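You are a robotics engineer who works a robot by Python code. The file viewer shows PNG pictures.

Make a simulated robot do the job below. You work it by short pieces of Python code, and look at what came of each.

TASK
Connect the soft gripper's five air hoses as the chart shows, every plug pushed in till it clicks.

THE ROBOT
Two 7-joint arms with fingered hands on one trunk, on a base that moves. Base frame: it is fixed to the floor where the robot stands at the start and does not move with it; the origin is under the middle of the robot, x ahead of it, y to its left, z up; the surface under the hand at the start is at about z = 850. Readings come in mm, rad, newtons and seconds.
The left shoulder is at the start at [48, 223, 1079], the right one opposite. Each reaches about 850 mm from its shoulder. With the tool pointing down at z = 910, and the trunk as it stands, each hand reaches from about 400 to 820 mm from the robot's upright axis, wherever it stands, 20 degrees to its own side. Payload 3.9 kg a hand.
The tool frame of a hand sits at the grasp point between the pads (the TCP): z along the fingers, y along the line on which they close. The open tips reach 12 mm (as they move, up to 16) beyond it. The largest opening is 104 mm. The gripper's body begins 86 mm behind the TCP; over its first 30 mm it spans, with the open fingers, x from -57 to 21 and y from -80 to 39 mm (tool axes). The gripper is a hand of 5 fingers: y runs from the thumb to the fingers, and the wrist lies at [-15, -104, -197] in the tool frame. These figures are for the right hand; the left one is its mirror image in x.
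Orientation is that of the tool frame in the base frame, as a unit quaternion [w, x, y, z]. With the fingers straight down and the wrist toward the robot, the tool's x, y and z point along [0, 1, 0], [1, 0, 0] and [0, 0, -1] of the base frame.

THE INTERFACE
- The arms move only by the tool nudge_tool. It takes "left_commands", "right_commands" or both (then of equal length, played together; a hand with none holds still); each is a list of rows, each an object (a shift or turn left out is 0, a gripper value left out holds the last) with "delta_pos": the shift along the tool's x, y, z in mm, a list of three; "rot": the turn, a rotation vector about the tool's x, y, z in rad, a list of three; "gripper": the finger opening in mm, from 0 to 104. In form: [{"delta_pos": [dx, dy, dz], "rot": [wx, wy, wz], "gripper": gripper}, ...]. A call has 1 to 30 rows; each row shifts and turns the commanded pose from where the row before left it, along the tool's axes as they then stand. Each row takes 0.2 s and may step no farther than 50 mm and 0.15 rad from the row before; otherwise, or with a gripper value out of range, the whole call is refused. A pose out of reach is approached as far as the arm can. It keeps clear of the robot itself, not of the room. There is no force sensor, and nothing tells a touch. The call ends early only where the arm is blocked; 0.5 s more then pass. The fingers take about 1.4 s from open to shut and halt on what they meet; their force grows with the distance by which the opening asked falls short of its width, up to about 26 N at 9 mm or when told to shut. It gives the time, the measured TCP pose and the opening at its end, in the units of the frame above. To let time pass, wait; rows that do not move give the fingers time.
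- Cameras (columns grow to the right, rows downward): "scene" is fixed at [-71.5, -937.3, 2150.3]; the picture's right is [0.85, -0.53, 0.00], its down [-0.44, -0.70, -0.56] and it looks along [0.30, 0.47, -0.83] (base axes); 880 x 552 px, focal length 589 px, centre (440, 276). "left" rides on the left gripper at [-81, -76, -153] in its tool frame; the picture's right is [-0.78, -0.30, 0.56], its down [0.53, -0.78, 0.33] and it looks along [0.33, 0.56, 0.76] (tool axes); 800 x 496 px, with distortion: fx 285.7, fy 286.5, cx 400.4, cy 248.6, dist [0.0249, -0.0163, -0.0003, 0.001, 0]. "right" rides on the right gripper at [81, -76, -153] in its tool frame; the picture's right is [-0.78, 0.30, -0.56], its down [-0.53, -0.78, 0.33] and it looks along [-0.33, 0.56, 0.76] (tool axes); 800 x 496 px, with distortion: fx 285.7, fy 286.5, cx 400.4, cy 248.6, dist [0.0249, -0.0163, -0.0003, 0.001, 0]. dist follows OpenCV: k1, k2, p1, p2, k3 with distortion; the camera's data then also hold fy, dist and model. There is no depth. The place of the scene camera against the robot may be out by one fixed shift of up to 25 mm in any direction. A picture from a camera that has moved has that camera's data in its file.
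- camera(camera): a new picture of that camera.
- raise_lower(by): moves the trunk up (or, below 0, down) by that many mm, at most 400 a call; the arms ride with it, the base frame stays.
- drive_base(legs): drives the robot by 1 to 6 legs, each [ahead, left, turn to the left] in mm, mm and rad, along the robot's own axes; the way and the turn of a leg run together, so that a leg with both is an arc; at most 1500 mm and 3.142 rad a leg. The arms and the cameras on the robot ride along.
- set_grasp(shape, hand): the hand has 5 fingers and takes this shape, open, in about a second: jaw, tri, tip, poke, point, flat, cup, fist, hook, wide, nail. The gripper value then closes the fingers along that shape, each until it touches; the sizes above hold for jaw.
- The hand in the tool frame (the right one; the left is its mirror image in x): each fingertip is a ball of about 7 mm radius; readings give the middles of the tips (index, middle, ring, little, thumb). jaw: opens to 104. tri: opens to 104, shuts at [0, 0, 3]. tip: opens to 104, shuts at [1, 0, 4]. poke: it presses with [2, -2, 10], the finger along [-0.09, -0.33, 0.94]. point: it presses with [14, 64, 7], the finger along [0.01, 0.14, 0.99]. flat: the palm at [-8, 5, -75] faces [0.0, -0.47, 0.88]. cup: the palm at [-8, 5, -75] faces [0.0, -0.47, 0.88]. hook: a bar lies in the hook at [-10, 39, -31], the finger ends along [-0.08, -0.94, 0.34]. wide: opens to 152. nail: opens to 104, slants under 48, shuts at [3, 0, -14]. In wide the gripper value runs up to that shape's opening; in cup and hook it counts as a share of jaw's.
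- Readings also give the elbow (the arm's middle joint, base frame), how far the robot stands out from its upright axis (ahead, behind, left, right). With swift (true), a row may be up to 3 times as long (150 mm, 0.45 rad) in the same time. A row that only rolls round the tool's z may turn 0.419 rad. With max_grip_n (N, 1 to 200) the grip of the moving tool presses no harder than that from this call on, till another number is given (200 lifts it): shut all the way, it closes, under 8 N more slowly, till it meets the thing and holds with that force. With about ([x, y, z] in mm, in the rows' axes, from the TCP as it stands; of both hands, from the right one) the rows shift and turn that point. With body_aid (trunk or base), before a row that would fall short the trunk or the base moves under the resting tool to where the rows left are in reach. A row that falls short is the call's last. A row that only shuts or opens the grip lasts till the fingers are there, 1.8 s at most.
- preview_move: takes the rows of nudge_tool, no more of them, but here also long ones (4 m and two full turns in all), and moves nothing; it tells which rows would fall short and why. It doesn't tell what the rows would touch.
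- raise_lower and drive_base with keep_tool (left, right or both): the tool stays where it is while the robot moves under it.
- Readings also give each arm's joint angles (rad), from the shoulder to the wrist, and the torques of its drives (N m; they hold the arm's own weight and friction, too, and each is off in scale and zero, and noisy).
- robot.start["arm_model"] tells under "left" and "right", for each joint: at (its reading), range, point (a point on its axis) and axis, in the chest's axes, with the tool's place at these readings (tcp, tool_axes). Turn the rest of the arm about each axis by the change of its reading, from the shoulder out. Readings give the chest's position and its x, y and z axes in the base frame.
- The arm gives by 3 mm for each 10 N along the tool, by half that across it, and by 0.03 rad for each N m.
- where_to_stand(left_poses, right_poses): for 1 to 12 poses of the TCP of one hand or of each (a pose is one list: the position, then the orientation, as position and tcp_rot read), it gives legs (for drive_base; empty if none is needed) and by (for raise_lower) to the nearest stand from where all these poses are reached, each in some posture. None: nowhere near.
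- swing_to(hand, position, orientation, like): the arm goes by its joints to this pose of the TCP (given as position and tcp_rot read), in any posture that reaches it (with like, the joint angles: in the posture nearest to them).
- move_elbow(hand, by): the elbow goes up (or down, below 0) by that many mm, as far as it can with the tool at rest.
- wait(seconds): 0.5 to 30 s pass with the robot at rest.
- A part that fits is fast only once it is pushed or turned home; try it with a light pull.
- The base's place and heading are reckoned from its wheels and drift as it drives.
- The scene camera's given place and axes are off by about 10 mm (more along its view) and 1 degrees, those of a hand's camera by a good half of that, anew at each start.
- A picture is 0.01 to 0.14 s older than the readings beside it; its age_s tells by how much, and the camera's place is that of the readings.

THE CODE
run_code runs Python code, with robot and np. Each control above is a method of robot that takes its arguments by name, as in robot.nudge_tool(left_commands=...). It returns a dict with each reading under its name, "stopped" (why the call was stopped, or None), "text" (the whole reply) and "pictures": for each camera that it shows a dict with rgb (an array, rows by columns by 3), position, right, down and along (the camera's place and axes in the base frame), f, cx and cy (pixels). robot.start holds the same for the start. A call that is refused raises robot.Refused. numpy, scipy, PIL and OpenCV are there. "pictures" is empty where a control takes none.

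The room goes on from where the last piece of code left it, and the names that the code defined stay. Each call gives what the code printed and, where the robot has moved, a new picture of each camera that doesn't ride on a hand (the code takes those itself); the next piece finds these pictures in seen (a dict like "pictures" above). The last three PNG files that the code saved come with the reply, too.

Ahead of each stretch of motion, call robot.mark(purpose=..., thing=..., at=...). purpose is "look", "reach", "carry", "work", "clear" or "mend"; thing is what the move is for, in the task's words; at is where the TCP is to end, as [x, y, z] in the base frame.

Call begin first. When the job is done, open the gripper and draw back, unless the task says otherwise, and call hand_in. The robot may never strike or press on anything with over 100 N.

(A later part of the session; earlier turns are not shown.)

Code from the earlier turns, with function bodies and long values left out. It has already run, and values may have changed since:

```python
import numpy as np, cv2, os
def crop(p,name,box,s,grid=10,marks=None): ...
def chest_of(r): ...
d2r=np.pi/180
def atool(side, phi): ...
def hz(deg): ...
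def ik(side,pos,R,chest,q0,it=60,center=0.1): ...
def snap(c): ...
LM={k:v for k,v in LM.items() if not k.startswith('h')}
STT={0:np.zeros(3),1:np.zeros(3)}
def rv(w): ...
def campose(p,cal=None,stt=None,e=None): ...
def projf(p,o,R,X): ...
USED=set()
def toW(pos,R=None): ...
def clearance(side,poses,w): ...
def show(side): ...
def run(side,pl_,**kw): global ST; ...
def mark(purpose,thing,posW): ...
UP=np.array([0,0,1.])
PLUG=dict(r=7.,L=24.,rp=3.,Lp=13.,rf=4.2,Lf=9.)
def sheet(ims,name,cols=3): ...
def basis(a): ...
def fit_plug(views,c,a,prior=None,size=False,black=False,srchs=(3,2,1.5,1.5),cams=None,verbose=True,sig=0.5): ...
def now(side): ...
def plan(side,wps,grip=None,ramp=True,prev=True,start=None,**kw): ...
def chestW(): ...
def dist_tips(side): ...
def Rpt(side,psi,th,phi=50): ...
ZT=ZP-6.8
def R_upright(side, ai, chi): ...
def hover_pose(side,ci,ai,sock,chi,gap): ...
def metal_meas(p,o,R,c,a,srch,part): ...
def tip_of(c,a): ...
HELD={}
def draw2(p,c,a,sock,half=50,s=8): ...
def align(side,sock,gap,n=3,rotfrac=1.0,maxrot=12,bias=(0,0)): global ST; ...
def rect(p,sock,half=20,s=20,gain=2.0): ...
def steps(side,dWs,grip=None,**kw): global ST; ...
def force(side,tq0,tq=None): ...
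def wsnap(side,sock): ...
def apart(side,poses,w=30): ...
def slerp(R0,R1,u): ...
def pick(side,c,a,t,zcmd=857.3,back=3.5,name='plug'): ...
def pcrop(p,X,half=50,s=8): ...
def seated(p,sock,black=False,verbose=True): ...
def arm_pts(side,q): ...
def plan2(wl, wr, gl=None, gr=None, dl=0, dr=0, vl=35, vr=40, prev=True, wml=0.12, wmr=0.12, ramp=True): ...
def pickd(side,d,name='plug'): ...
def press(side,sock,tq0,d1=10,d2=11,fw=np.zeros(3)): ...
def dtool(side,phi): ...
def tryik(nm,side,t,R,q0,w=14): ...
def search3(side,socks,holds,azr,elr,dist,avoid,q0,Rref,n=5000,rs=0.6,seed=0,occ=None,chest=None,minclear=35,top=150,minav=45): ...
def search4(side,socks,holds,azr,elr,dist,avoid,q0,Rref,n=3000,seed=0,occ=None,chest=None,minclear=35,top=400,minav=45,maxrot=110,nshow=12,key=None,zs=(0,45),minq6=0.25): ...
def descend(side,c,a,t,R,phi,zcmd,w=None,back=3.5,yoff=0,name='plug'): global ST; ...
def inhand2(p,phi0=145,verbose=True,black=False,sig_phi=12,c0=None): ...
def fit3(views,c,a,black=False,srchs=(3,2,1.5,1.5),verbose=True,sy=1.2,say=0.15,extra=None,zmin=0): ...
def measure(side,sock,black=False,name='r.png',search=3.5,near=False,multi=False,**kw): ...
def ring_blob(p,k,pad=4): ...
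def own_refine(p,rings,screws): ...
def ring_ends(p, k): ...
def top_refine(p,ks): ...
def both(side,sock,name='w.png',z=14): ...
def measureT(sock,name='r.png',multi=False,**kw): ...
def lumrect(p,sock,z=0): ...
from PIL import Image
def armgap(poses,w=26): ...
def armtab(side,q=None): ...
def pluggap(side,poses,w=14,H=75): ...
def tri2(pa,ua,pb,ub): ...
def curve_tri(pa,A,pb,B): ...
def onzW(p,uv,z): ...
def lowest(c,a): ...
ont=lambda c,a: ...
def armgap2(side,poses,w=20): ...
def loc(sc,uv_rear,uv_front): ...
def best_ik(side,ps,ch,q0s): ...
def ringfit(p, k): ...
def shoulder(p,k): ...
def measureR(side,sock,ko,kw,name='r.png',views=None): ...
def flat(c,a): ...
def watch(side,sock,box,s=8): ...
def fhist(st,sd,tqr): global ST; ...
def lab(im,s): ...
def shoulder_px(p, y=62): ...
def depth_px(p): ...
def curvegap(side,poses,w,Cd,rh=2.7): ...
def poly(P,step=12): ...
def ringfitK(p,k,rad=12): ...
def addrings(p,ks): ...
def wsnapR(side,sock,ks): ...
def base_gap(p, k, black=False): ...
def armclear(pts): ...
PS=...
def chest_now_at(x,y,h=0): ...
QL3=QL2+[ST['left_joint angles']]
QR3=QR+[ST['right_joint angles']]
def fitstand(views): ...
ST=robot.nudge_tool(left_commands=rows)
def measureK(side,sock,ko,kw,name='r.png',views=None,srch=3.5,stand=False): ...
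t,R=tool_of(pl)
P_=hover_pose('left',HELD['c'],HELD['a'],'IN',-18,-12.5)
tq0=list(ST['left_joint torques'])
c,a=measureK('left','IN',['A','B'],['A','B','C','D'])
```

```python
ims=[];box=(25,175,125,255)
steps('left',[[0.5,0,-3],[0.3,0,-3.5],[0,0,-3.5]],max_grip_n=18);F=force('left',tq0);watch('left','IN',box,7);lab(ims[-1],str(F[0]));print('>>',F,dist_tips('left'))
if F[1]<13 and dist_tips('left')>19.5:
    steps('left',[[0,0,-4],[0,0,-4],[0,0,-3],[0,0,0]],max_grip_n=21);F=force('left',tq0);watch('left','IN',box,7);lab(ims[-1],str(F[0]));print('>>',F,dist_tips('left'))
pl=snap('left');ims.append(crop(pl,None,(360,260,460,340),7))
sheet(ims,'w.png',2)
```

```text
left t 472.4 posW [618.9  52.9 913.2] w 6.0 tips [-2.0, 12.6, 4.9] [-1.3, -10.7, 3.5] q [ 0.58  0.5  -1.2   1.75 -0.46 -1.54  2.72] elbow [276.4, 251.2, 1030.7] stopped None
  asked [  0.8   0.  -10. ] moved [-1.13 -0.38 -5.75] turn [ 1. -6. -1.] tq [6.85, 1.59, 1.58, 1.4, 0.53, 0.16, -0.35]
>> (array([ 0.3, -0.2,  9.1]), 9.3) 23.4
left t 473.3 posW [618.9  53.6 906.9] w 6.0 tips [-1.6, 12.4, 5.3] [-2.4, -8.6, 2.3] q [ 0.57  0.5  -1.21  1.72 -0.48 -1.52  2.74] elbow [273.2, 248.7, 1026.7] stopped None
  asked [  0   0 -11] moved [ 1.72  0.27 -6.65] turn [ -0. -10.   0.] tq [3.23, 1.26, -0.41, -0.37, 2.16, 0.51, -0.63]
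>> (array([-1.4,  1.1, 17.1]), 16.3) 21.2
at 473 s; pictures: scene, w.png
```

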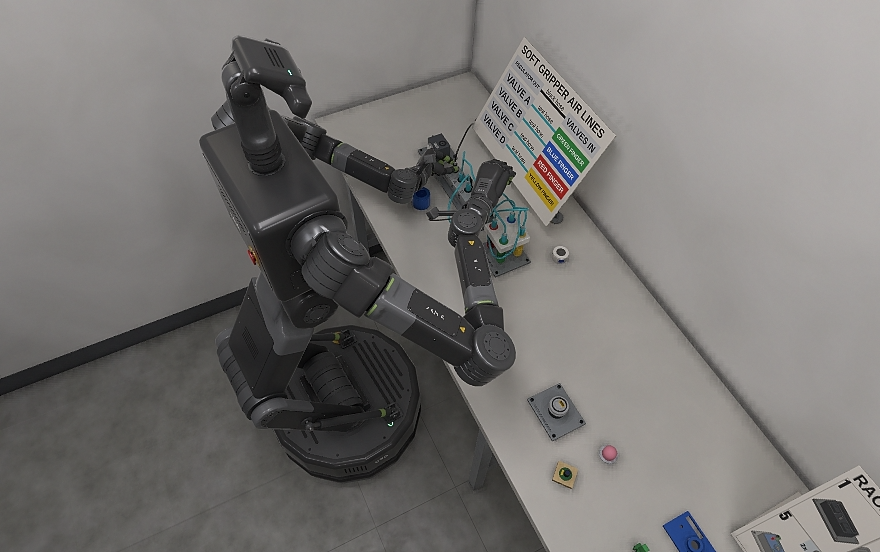

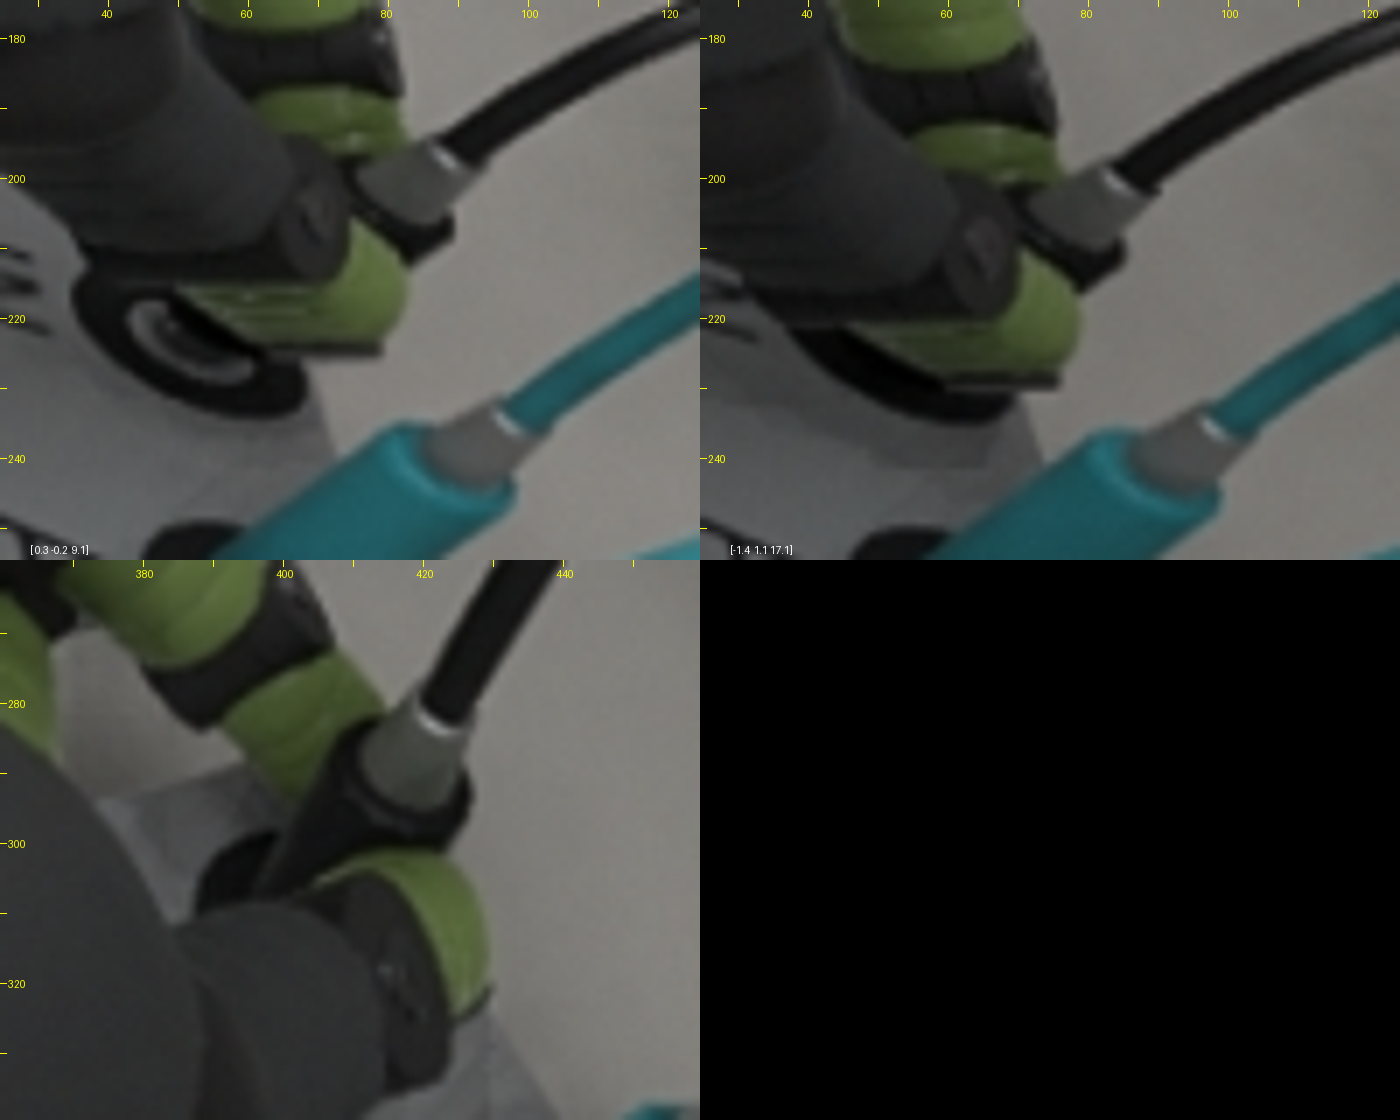

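```python
def rim_h(p,k,z0=33):
    # height over the port of the bright rim at the ferrule's top
    P=LM[k];o,R=campose(p);m=projf(p,o,R,P+UP*z0)[0][0];x0,y0=int(m[0]),int(m[1]);g=p['rgb'][y0-7:y0+8,x0-7:x0+8].astype(float).min(2)
    w=np.clip(g-(g.max()+np.median(g))/2-0.15*(g.max()-np.median(g)),0,None);yy,xx=np.mgrid[y0-7:y0+8,x0-7:x0+8];uv=np.array([(w*xx).sum(),(w*yy).sum()])/w.sum()
    zs=np.arange(20,45,0.05);d=np.linalg.norm(projf(p,o,R,P+zs[:,None]*UP)[0]-uv,axis=1);return round(zs[d.argmin()],1),round(d.min(),1)
pw=wsnapR('right','IN',['A','B','C','D']);print([(k,rim_h(pw,k)) for k in ['IN','A','B','C','D']])
ims=[crop(pw,None,box,7)]
steps('left',[[0,0,7],[0,0,7],[0,0,4]]);F=force('left',tq0);print('>>',F,dist_tips('left'))
pw=wsnapR('right','IN',['A','B','C','D']);print([(k,rim_h(pw,k)) for k in ['IN','A','B','C','D']]);ims.append(crop(pw,None,box,7));sheet(ims,'w.png')
```

```text
view 373 n 5 res [0.7 0.3 0.3 0.2 0.3] e [ 0.2 -1.7  0.4] [-0.74 -0.   -0.8 ]
[('IN', (np.float64(33.7), np.float64(0.6))), ('A', (np.float64(33.9), np.float64(2.2))), ('B', (np.float64(33.4), np.float64(2.6))), ('C', (np.float64(33.1), np.float64(0.4))), ('D', (np.float64(32.5), np.float64(0.8)))]
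left t 474.4 posW [620.   53.  911.6] w 4.9 tips [-2.0, 11.8, 5.9] [1.1, -9.9, 3.9] q [ 0.58  0.5  -1.19  1.75 -0.46 -1.54  2.7 ] elbow [275.3, 248.9, 1029.0] stopped None
  asked [ 0  0 18] moved [-0.57 -1.18  5.05] turn [-0. 21. -2.] tq [14.58, 2.27, 6.3, 5.36, -2.42, -0.01, 0.13]
>> (array([ 2.9, -2.7, -7.7]), -5.9) 22.0
  view 374 n 3 res [1.  1.1 0.4] e [ 2.3 -1.4  0.3] [ 0.82 -0.41 -0.64]
[('IN', (np.float64(35.1), np.float64(0.8))), ('A', (np.float64(33.6), np.float64(1.5))), ('B', (np.float64(33.2), np.float64(2.1))), ('C', (np.float64(32.8), np.float64(0.7))), ('D', (np.float64(32.3), np.float64(1.4)))]
at 475 s; pictures: scene, w.png
```

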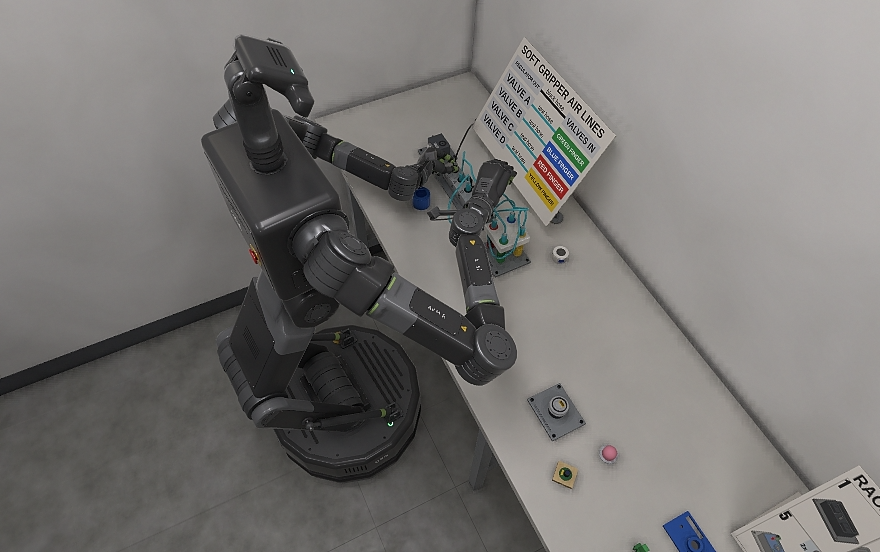

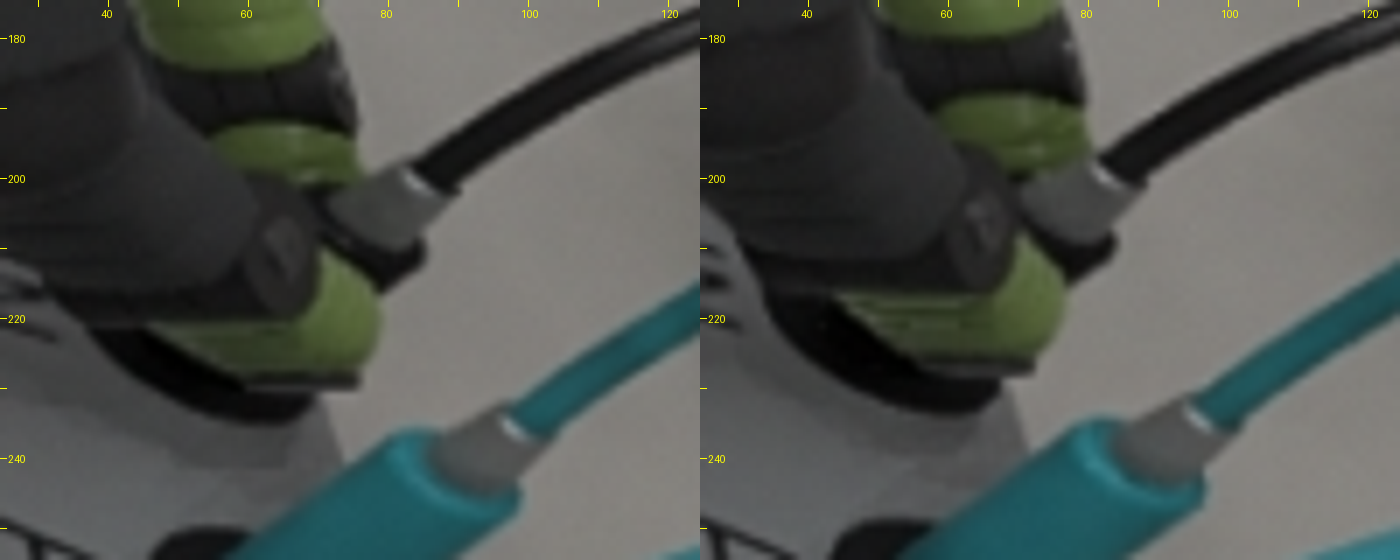

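```python
t,R=now('left');b=hz(162);mark('clear','black hose plug at IN',t+b*30+UP*30)
steps('left',[[0,0,-5],[0,0,0],[0,0,0],b*6+UP*4,b*12+UP*13,b*12+UP*16],grip=[0,12,22,24,24,24]);USED.add('IN')
pw=wsnapR('right','IN',['IN','A','B','C','D']);pl=wsnapR('left','IN',['IN','A','B']);sc=snap('scene')
sheet([pcrop(pw,LM['IN']+UP*14,36,8),pcrop(pl,LM['IN']+UP*14,36,8),crop(pw,None,(120,140,216,212),8),crop(pl,None,(400,110,496,182),8)],'w.png',2)
crop(sc,'s.png',(420,90,520,190),10)
Image.fromarray(pl['rgb']).resize((1600,992),Image.BICUBIC).save('l.png')
```

```text
left t 477.1 posW [592.   62.8 941.3] w 25.9 tips [-0.4, 20.4, 3.9] [0.2, -19.4, 2.7] q [ 0.56  0.57 -1.18  1.93 -0.44 -1.63  2.66] elbow [265.6, 272.3, 1031.9] stopped None
  asked [-28.5   9.3  28. ] moved [-29.41  11.61  30.53] turn [ 4. -2.  1.] tq [10.49, 1.91, 4.24, 3.69, -1.21, 0.28, 0.0]
  view 375 n 6 res [0.6 0.3 0.9 1.1 0.1 0.2] e [ 1.6 -1.1  0.1] [ 0.56 -0.55 -0.57]
  view 376 n 2 res [0.6 0.4] e [-0.3  1.5 -0.8] [1.89 0.39 0.22]
at 477 s; pictures: scene, w.png, s.png, l.png
```

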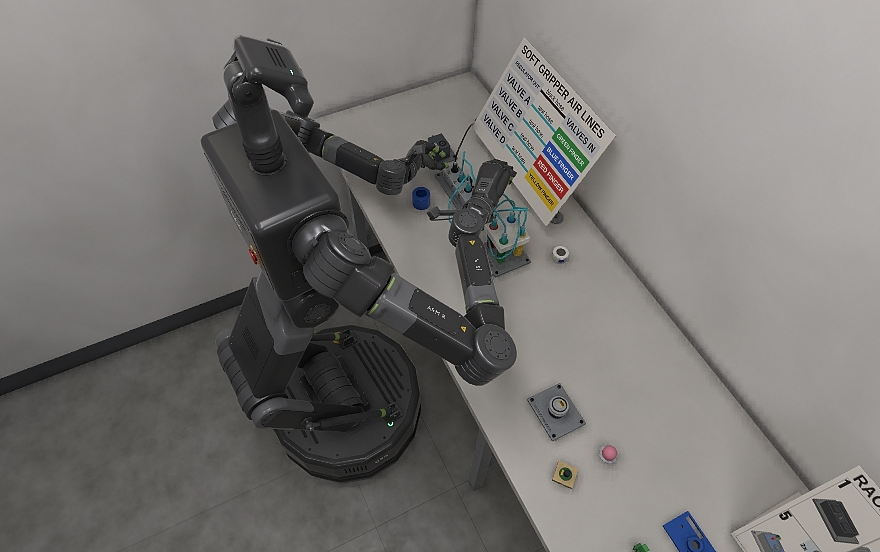

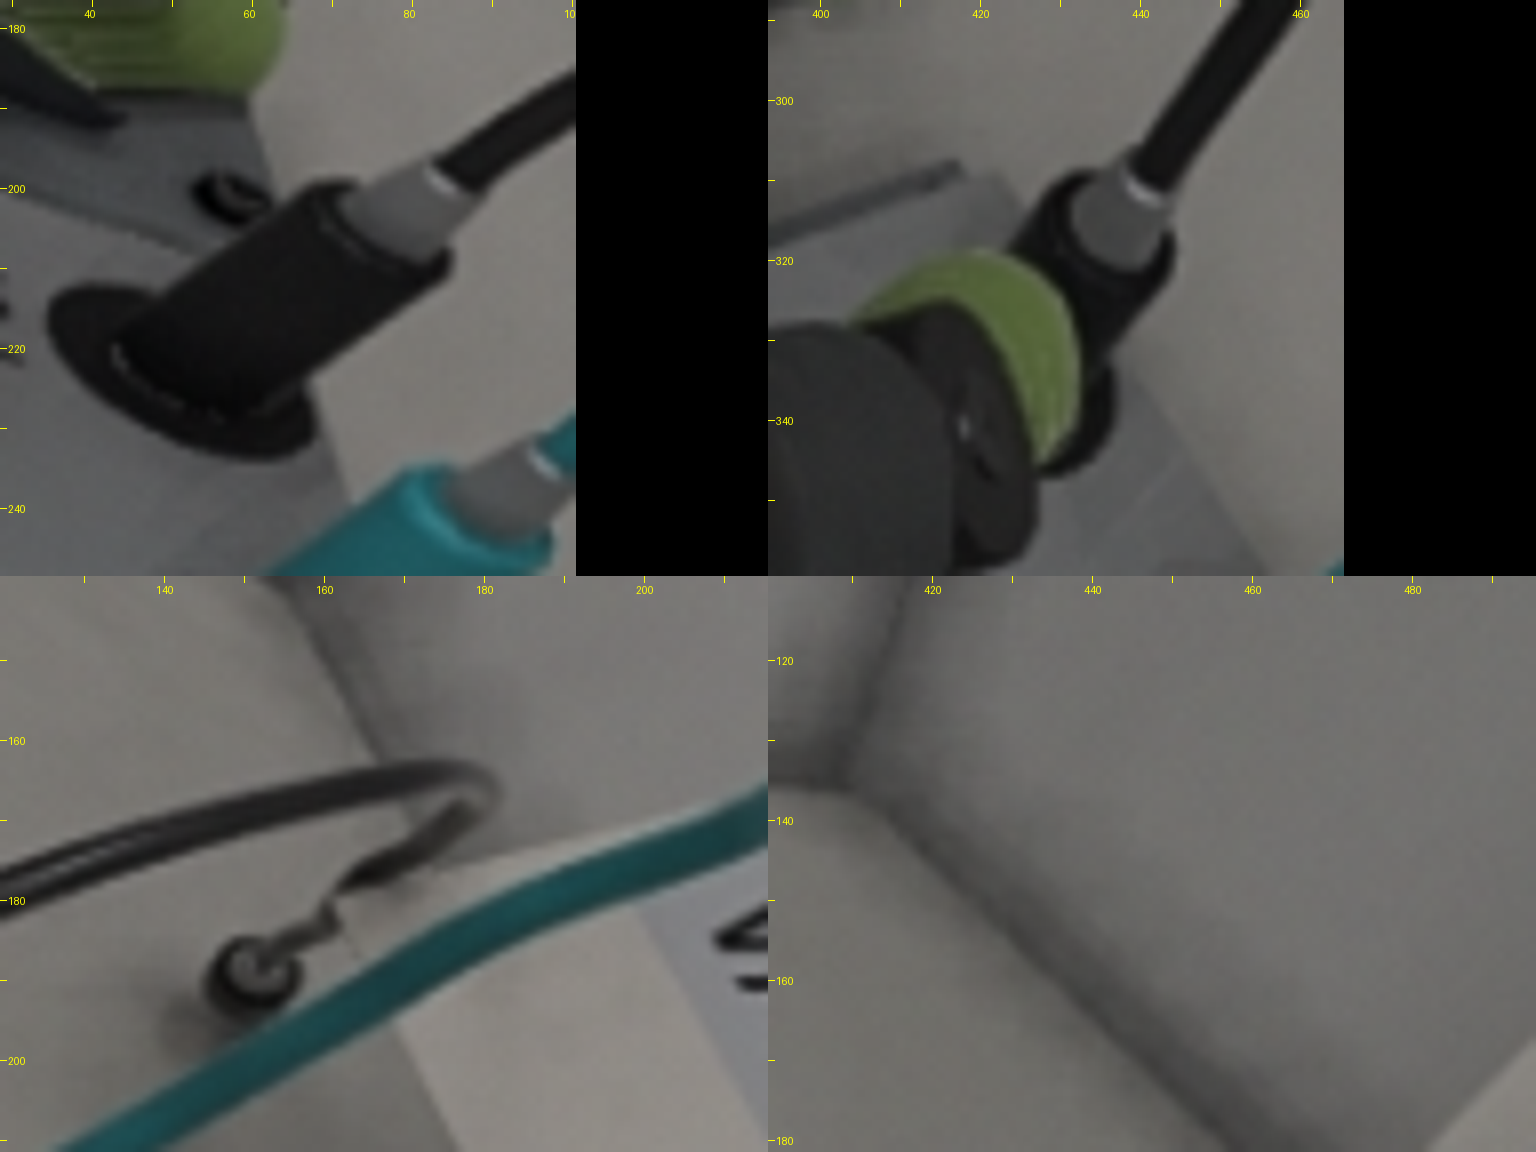

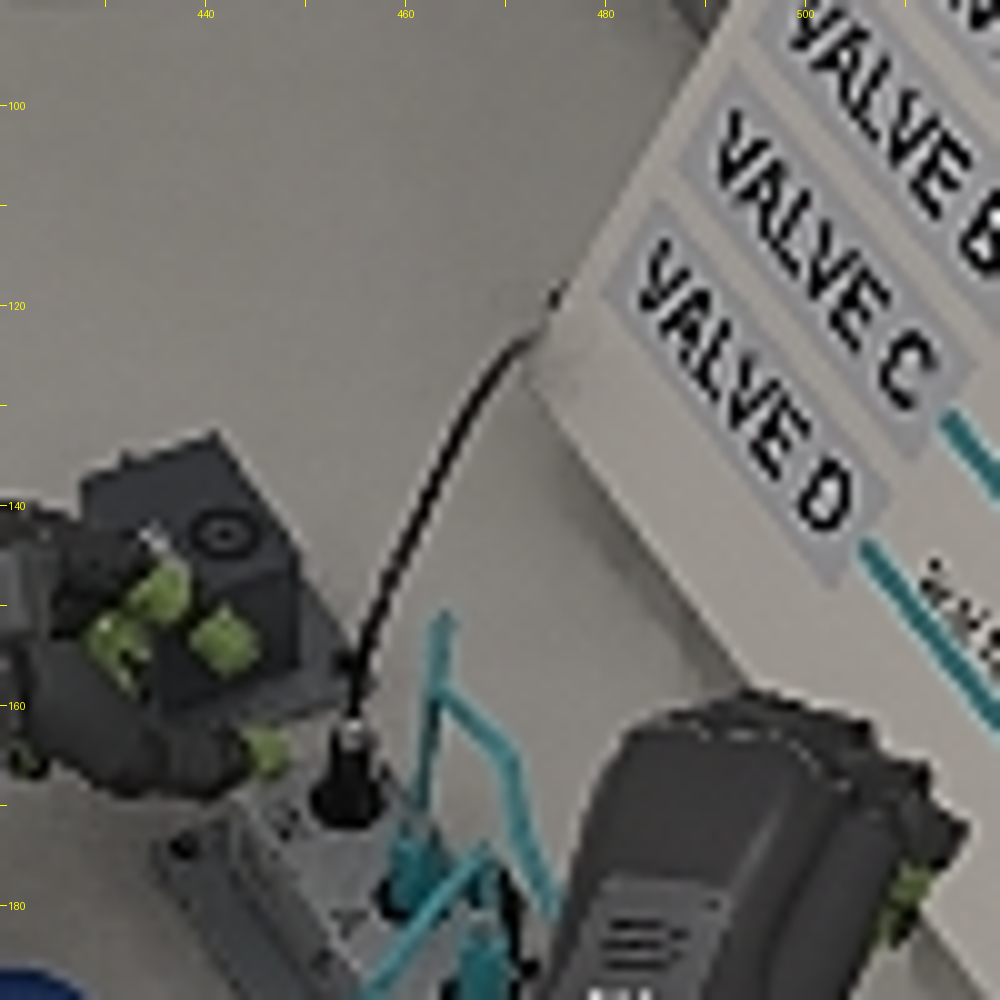

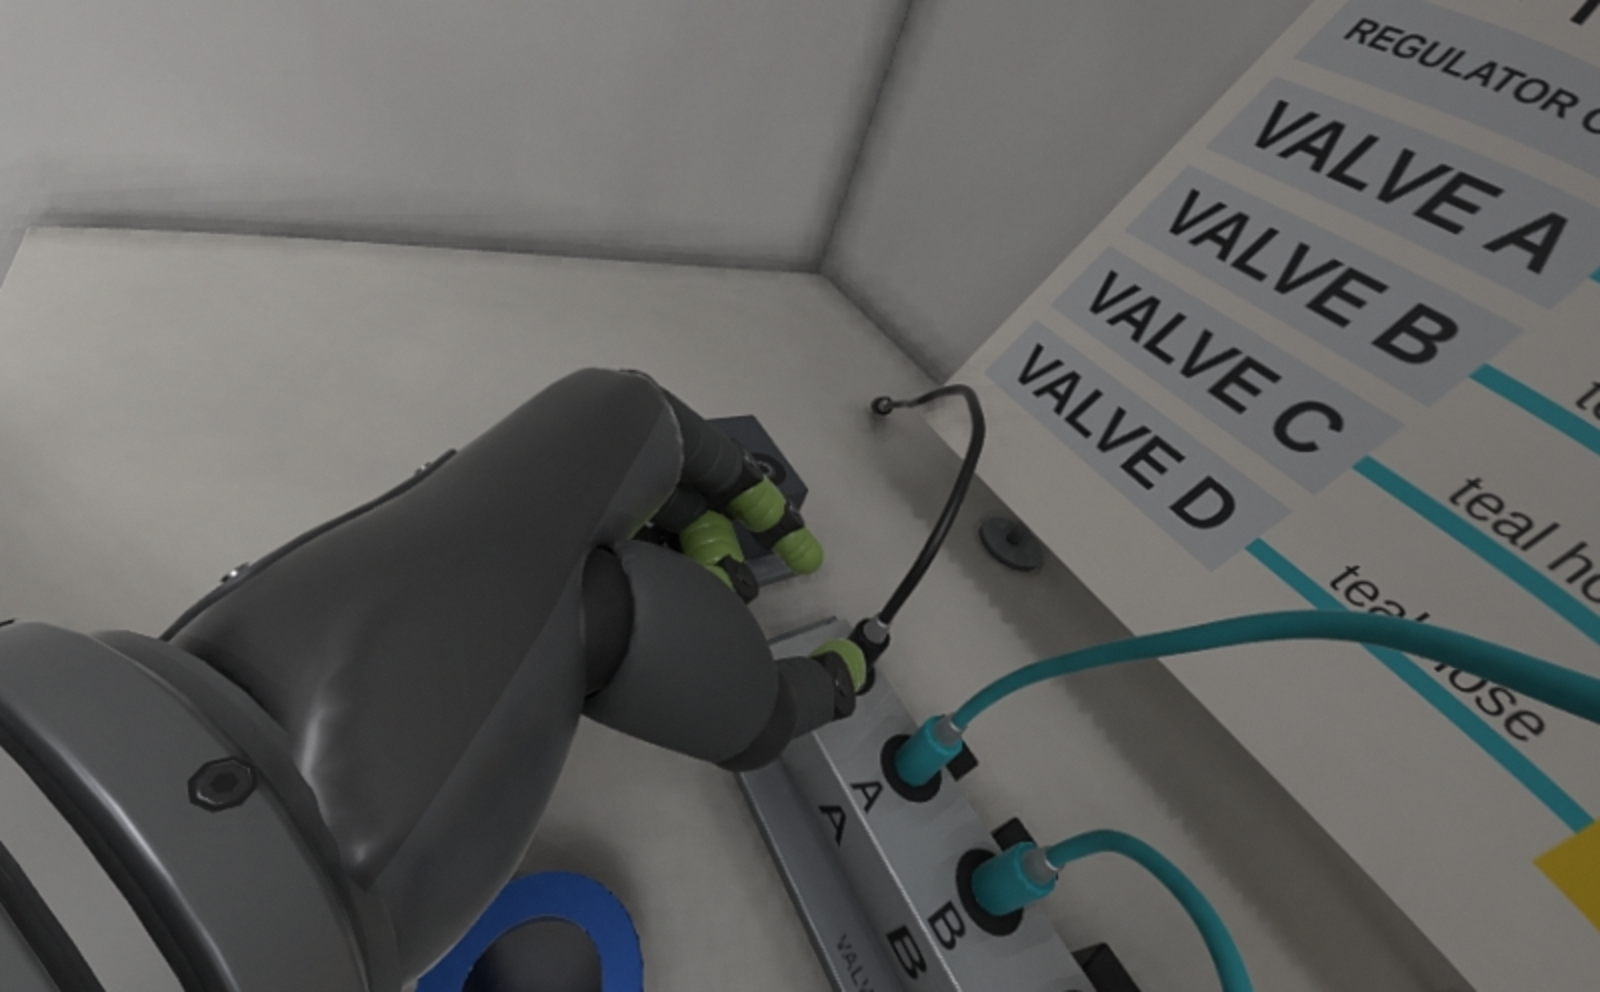

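```python
X,e=tri2(pw,(151.3,189.6),pl,(441,202.7));print(X,e)
for p in(pw,pl):
    o=campose(p)[0];v=(X-o)/np.linalg.norm(X-o);print(p['cam'],o.round(),'az',np.degrees(np.arctan2(v[1],v[0])).round(1),'el',np.degrees(np.arcsin(v[2])).round(1),np.linalg.norm(X-o).round())
print(projf(sc,*campose(sc),X)[0],[onzW(p,uv,z).round() for p,uv in((pw,(151.3,189.6)),(pl,(441,202.7))) for z in(856,865)])
sheet([crop(pw,None,(130,160,190,205),14),crop(pl,None,(425,180,495,225),14)],'w.png')
A=[(445,305),(455,289),(470,263),(483,238),(489,214),(485,197),(475,194),(460,199),(448,203)]
B=[(88,198),(100,189),(120,180),(140,173),(160,167),(174,164),(180,166),(176,171),(164,177),(158,183),(153,187)]
curve_tri(pl,A,pw,B)
```

```text
[811.767 211.842 868.705] 0.0644740108171098
right [ 415. -195. 1096.] az 45.7 el -21.8 612.0
left [ 486.    4. 1080.] az 32.5 el -28.6 440.0
[[476.422 120.361]] [array([834., 235., 856.]), array([818., 218., 865.]), array([831., 224., 856.]), array([818., 216., 865.])]
(445, 305) [625.  52. 930.] 0.2 [ 92. 195.]
(455, 289) [629.  54. 944.] 0.3 [108. 185.]
(470, 263) [640.  60. 960.] 0.4 [134. 175.]
(483, 238) [654.  67. 973.] 0.1 [156. 168.]
(489, 214) [689.  88. 971.] 0.1 [175. 171.]
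(485, 197) [705. 106. 972.] 0.6 [180. 166.]
(475, 194) [712. 119. 965.] 0.0 [175. 164.]
(460, 199) [748. 151. 931.] 0.0 [166. 176.]
(448, 203) [779. 181. 897.] 0.2 [156. 184.]
at 477 s; pictures: w.png
```

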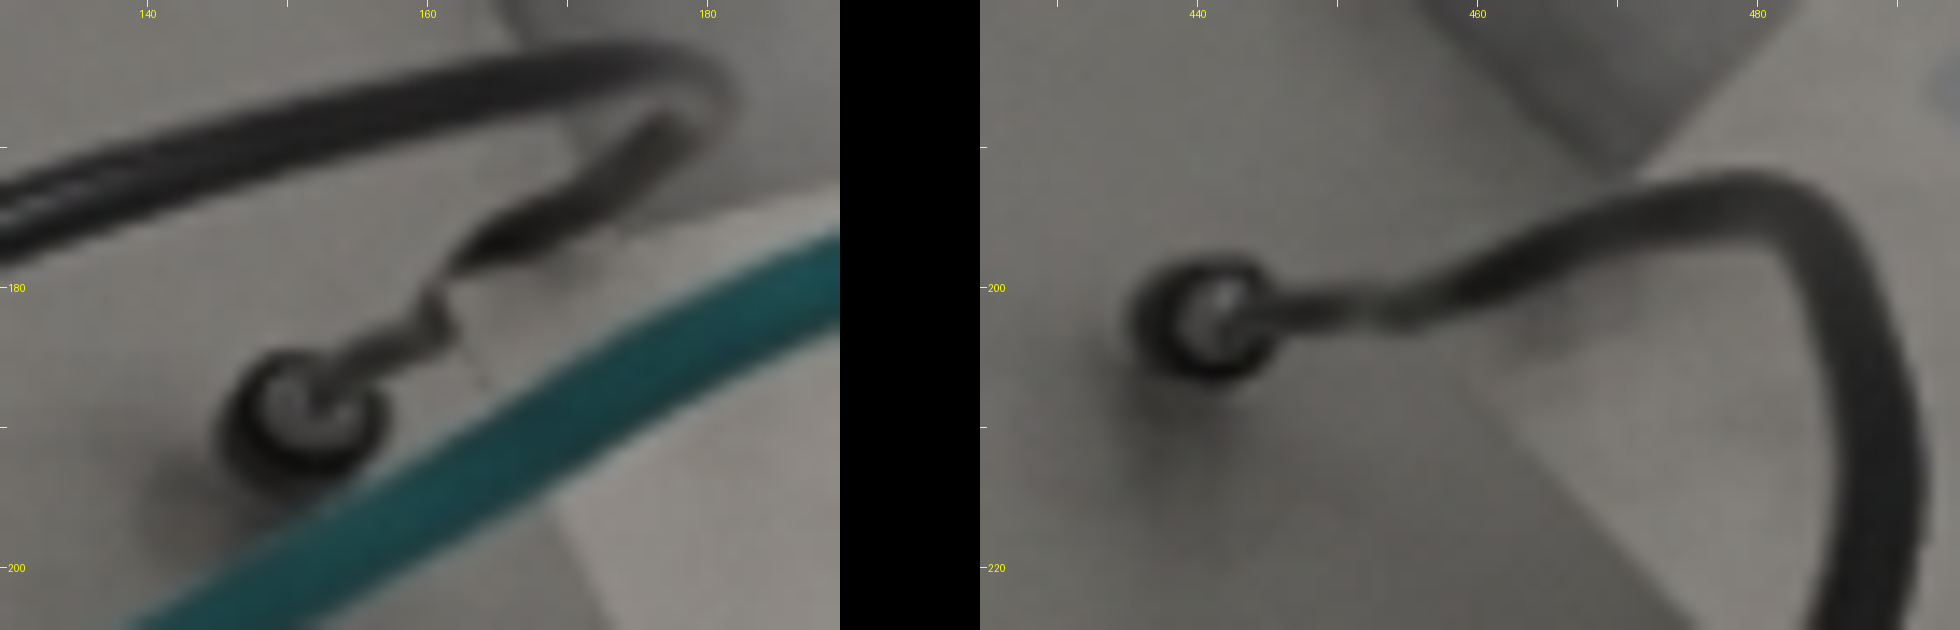

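```python
def ontable(c,a):
    tip=c+a*(PLUG['L']/2+PLUG['Lp']);return [(tip[2]-PLUG['rp']*np.sqrt(max(0,1-a[2]**2))*0.8-ZT)/0.5]
a0=np.cos(30*d2r)*hz(45)-np.sin(30*d2r)*UP
c,a=fit_plug([pw,pl],X+a0*9,a0,prior=ontable,black=True,srchs=(3,2,1.5,1.2));print('pitch',np.degrees(np.arcsin(-a[2])))
sheet([draw2(pw,c,a,c,half=25,s=16),draw2(pl,c,a,c,half=25,s=16),draw2(sc,c,a,c,half=25,s=16)][:2],'w.png')
BF=(c,a)
def grasp_tilt(side,c,a,phi=46,back=4,out=0.0):
    psi=np.degrees(np.arctan2(a[1],a[0]));th=np.degrees(np.arcsin(-a[2]));R=Rpt(side,psi,th,phi);d=R@dtool(side,phi)
    return c-a*back-d*out-R@np.array([0,-0.3,4.0]),R,d
pg,Rg,dg=grasp_tilt('left',c,a);print(pg,Rg.round(2),dg)
HB=poly([(625,52,925),(640,60,960),(660,70,974),(705,106,970),(748,151,931),(779,181,897),c-a*21],6)
HG=poly([(620,11,925),(616,5,1000),(608,-15,1060),(595,-70,1085),(575,-180,1075),(560,-260,1030)],8)
print(clearance('left',[(pg,Rg)],26),curvegap('left',[(pg,Rg)],26,HB[:-3]),best_ik('left',(pg,Rg),chestW(),QL3)[:3])
t,R=now('left')
wps=[((575,125,1010),slerp(R,Rg,0.12)),((670,255,1040),slerp(R,Rg,0.55)),((785,245,975),slerp(R,Rg,0.92)),(pg-dg*32,Rg)]
pl_=plan('left',wps,grip=28,vmax=32,wmax=0.12);print(curvegap('left',pl_[1][1:],28,HB),curvegap('left',pl_[1],28,HG),armgap2('left',pl_[1]))
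q=np.array(ST['left_joint angles']);ch=chestW()
for ps in pl_[1][::2]+[(pg,Rg)]:
    q,err,marg,pts=ik('left',*ps,ch,q,it=15,center=0.02);print(q.round(2),round(err),round(marg,2),pts[3].round(),round(armclear(pts)))
```

```text
plug [814.96 214.83 866.55] [ 0.627  0.589 -0.509] az 43.2 n [50, 39] rms 0.85 sd [0.94 0.81 0.69 0.16 0.19] 
pitch 30.617734543574848
[811.878 211.527 872.446] [[ 0.7   0.68  0.19]
 [ 0.66 -0.73  0.18]
 [ 0.27  0.   -0.96]] [-0.371 -0.349 -0.861]
{'table': (12.2, 0, 1), 'chart': (34.0, 0, 19)} (26, 8, array([788., 190., 889.])) (array([ 1.15 ,  0.383, -1.171,  0.4  ,  1.692, -0.721, -1.205]), np.float64(40.74124242167261), np.float64(0.365161002284617))
left 23 rows; clearance {'table': (39.7, 22, 1)}
left hand would fall short: row 21, 22, 23 (row 21: joint 4 at its end (1 is at the shoulder); short by 18.0 mm and 0.035 rad; the last pose is in reach with the trunk moved by -250.0 mm; with body_aid the robot looks for a place from which the rows are in reach)
(31, 1, array([802., 202., 877.])) (46, 1, array([619.,  10., 944.])) (134, 0)
[ 0.54  0.62 -1.15  1.98 -0.44 -1.62  2.61] 0 0.39 [ 251.  290. 1036.] 106
[ 0.57  0.79 -1.09  2.16 -0.33 -1.56  2.46] 0 0.36 [ 238.  337. 1070.] 129
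[ 0.61  1.02 -1.06  2.22 -0.18 -1.34  2.31] 0 0.29 [ 214.  386. 1123.] 83
[ 0.68  1.2  -1.05  2.15 -0.03 -1.04  2.13] 0 0.36 [ 193.  414. 1170.] 57
[ 0.8   1.27 -1.08  2.    0.17 -0.74  1.82] 0 0.52 [ 187.  423. 1198.] 48
[ 0.98  1.26 -1.2   1.8   0.5  -0.53  1.34] 0 0.71 [ 202.  421. 1211.] 49
[ 1.2   1.19 -1.38  1.62  0.92 -0.45  0.79] 0 0.89 [ 233.  412. 1223.] 55
[ 1.34  1.06 -1.52  1.4   1.36 -0.45  0.2 ] 0 1.05 [ 273.  392. 1231.] 70
[ 1.35  0.89 -1.49  1.12  1.68 -0.55 -0.36] 0 1.07 [ 317.  358. 1222.] 99
[ 1.32  0.67 -1.41  0.75  1.83 -0.71 -0.83] 0 0.71 [ 363.  304. 1207.] 117
[ 1.32  0.27 -1.26  0.03  1.95 -0.86 -1.4 ] 20 0.0 [ 413.  188. 1195.] 137
[ 1.22  0.38 -1.31  0.33  1.87 -0.77 -1.26] 56 0.3 [ 396.  220. 1167.] 115
[ 1.21  0.22 -1.21  0.03  1.92 -0.79 -1.48] 48 0.0 [ 407.  171. 1163.] 102
at 477 s; pictures: scene, w.png
```

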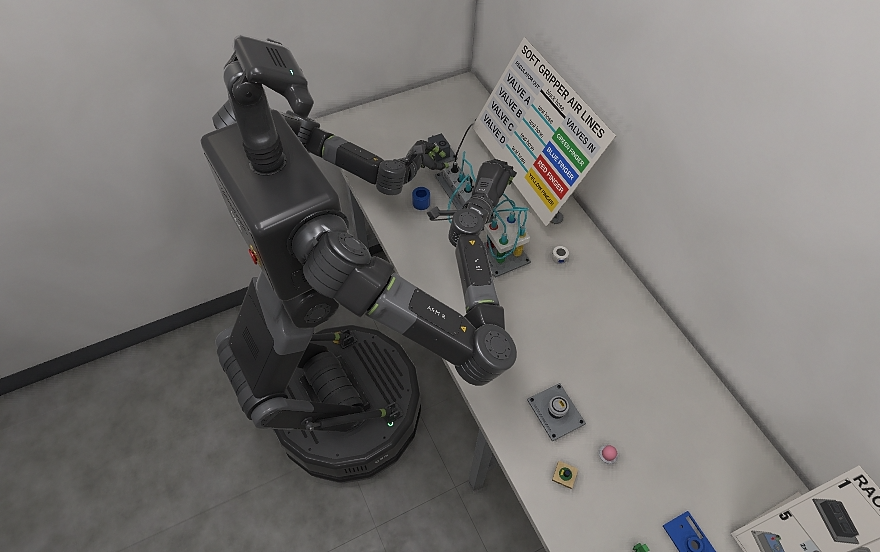

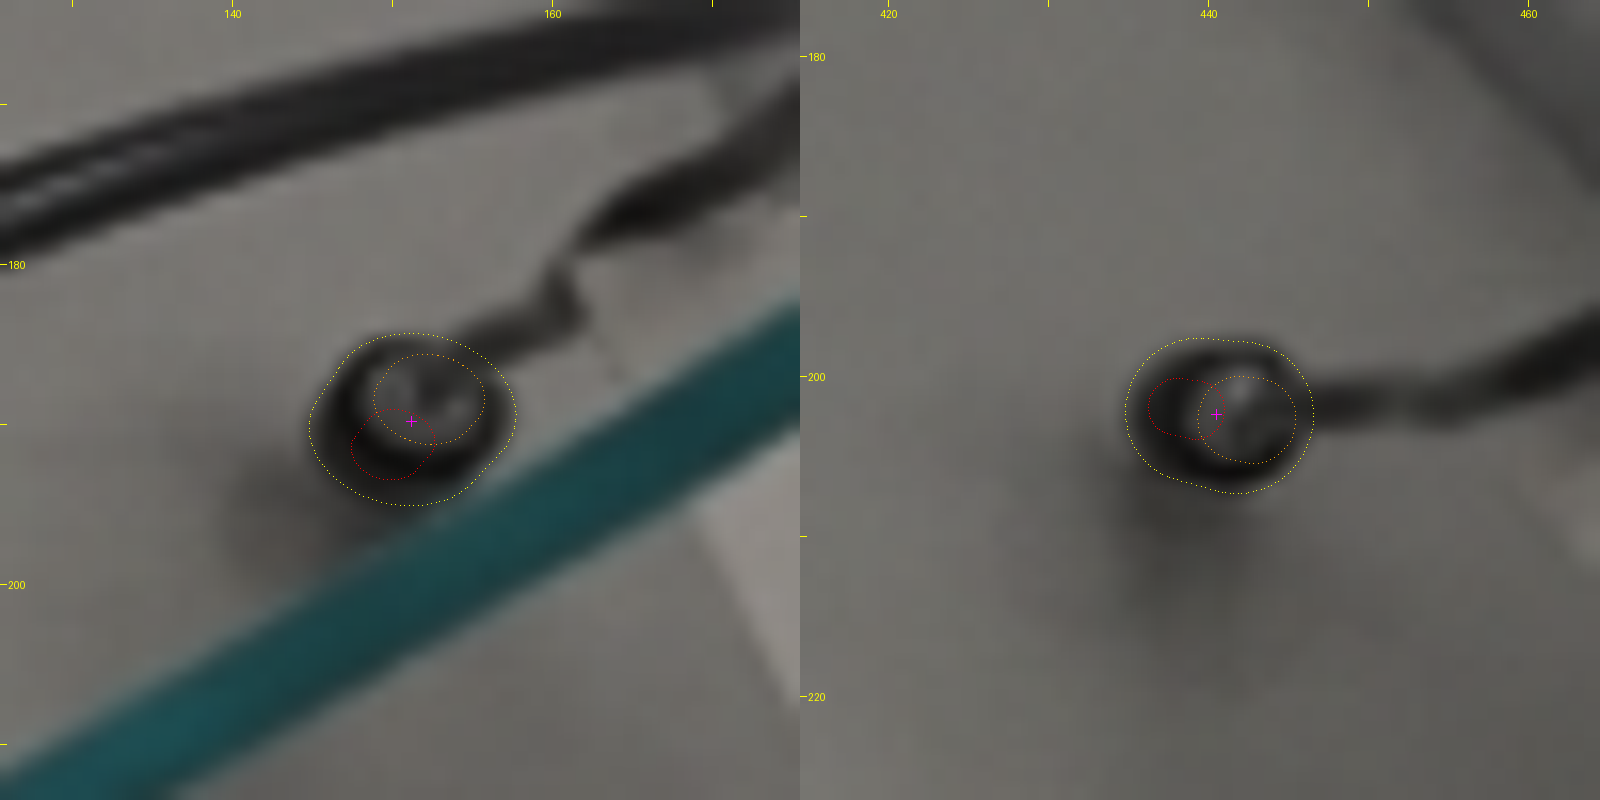

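```python
cpN,cRN=chest_of(ST);bN=np.array(ST['robot x, y, heading']);print(bN,cpN)
def chest_mod(dx,dy,down):
    u=down/185;return toW(cpN+[dx+37*u,dy,-down],rv(np.array([0,0.137*u,0]))@cRN)
ai=atool('left',44);ci=np.array([0,0,4.0])+ai*4
for phi in(46,52):
  PS2={'bf':('left',grasp_tilt('left',*BF,phi=phi)[:2]),'bfup':('left',(np.array([770,225,930.]),Rpt('left',48,60,phi))),'OUT':('left',hover_pose('left',ci,ai,'OUT',-112,-12)),'red':PS['red'],'WA':('right',now('right'))}
  for dx,dy,dn in[(50,0,0),(70,0,0),(90,0,0),(0,0,100),(0,0,140),(0,0,185)]:
    ch=chest_mod(dx,dy,dn);s=''
    for k,(sd,ps) in PS2.items():
        r_=best_ik(sd,ps,ch,(QL3+[[1.3,0.7,-1.4,0.8,1.8,-0.7,-0.8]]) if sd=='left' else QR3+[ST['right_joint angles']]);s+=' %s %s'%(k,('%.2f'%r_[2]) if r_[1]<2 else 'x%d'%r_[1])
    print(phi,dx,dy,dn,s)
```

```text
[  96.8   -108.9     -0.004] [  68.4 -114.  1269.4]
46 50 0 0  bf 0.56 bfup x17 OUT 0.91 red 0.26 WA 0.23
46 70 0 0  bf 0.77 bfup 0.39 OUT 0.93 red 0.26 WA 0.17
46 90 0 0  bf 0.92 bfup 0.66 OUT 0.92 red 0.25 WA 0.11
46 0 0 100  bf 0.52 bfup x30 OUT 0.86 red 0.10 WA 0.22
46 0 0 140  bf 0.68 bfup x18 OUT 0.84 red 0.03 WA 0.18
46 0 0 185  bf 0.80 bfup x8 OUT 0.81 red x181 WA 0.17
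52 50 0 0  bf 0.73 bfup 0.40 OUT 0.91 red 0.26 WA 0.23
52 70 0 0  bf 0.90 bfup 0.66 OUT 0.93 red 0.26 WA 0.17
52 90 0 0  bf 1.03 bfup 0.84 OUT 0.92 red 0.25 WA 0.11
52 0 0 100  bf 0.72 bfup x6 OUT 0.86 red 0.10 WA 0.22
52 0 0 140  bf 0.85 bfup 0.32 OUT 0.84 red 0.03 WA 0.18
52 0 0 185  bf 0.95 bfup 0.46 OUT 0.81 red x181 WA 0.17
at 477 s; pictures: none, as the robot has not moved
```

```python
pg,Rg,dg=grasp_tilt('left',*BF,phi=50);t,R=now('left')
wps=[((585,125,1005),slerp(R,Rg,0.14)),((660,235,1020),slerp(R,Rg,0.55)),((715,245,985),slerp(R,Rg,0.92))]
pl_=plan('left',wps,grip=28,vmax=32,wmax=0.13);print(curvegap('left',pl_[1][1:],28,HB),curvegap('left',pl_[1],28,HG),armgap2('left',pl_[1]))
ride=[(wps[-1][0]+np.array([x,0,0.]),wps[-1][1]) for x in(0,20,40,60)];print(clearance('left',ride,28),curvegap('left',ride,28,HB))
q=np.array(ST['left_joint angles']);ch=chestW();ac=[]
for ps in pl_[1]:
    q,err,marg,pts=ik('left',*ps,ch,q,it=15,center=0.02);ac.append(round(armclear(pts)))
print(ac)
if min(ac)>45:
    mark('reach','black hose far plug',pg-dg*32)
    run('left',pl_)
    ST=robot.drive_base(legs=[[60,0,0]],keep_tool='right');show('left');show('right');print(ST['stopped'],ST['robot x, y, heading'])
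    STT[3]=STT[2].copy();STAND=3
    pr=snap('right');pl=snap('left')
    Image.fromarray(pr['rgb']).resize((1600,992),Image.BICUBIC).save('r.png')
    Image.fromarray(pl['rgb']).resize((1600,992),Image.BICUBIC).save('l.png')
```

```text
left 18 rows; clearance {}
every row is in reach
(48, 1, array([634.,  57., 946.])) (46, 1, array([619.,  10., 944.])) (135, 0)
{} (87, 0, array([756., 158., 922.]))
[105, 126, 125, 101, 82, 69, 61, 56, 54, 54, 55, 57, 60, 65, 71, 79, 86, 91]
left t 481.2 posW [715.8 244.6 984.6] w 26.9 tips [-0.3, 21.6, 4.0] [0.7, -21.6, 3.0] q [ 1.48  0.93 -1.75  1.26  1.66 -0.52 -0.47] elbow [318.5, 360.8, 1244.7] stopped None
  err [ 0.8 -0.4 -0.4] [-7.  4.  4.]
left t 483.5 posW [777.6 245.8 984.9] w 26.9 tips [-0.3, 21.6, 4.0] [0.7, -21.6, 3.0] q [ 1.48  0.93 -1.75  1.26  1.66 -0.52 -0.47] elbow [379.3, 361.9, 1244.5] stopped None
right t 483.5 posW [ 606.  -182.1 1087. ] w 27.3 tips [-0.9, 19.5, 3.3] [-0.1, -21.4, 3.1] q [ 0.73  0.93 -1.19  2.33 -0.45 -0.76  1.12] elbow [316.7, -589.2, 1119.2] stopped None
None [154.3, -111.0, 0.002]
at 484 s; pictures: scene, r.png, l.png
```

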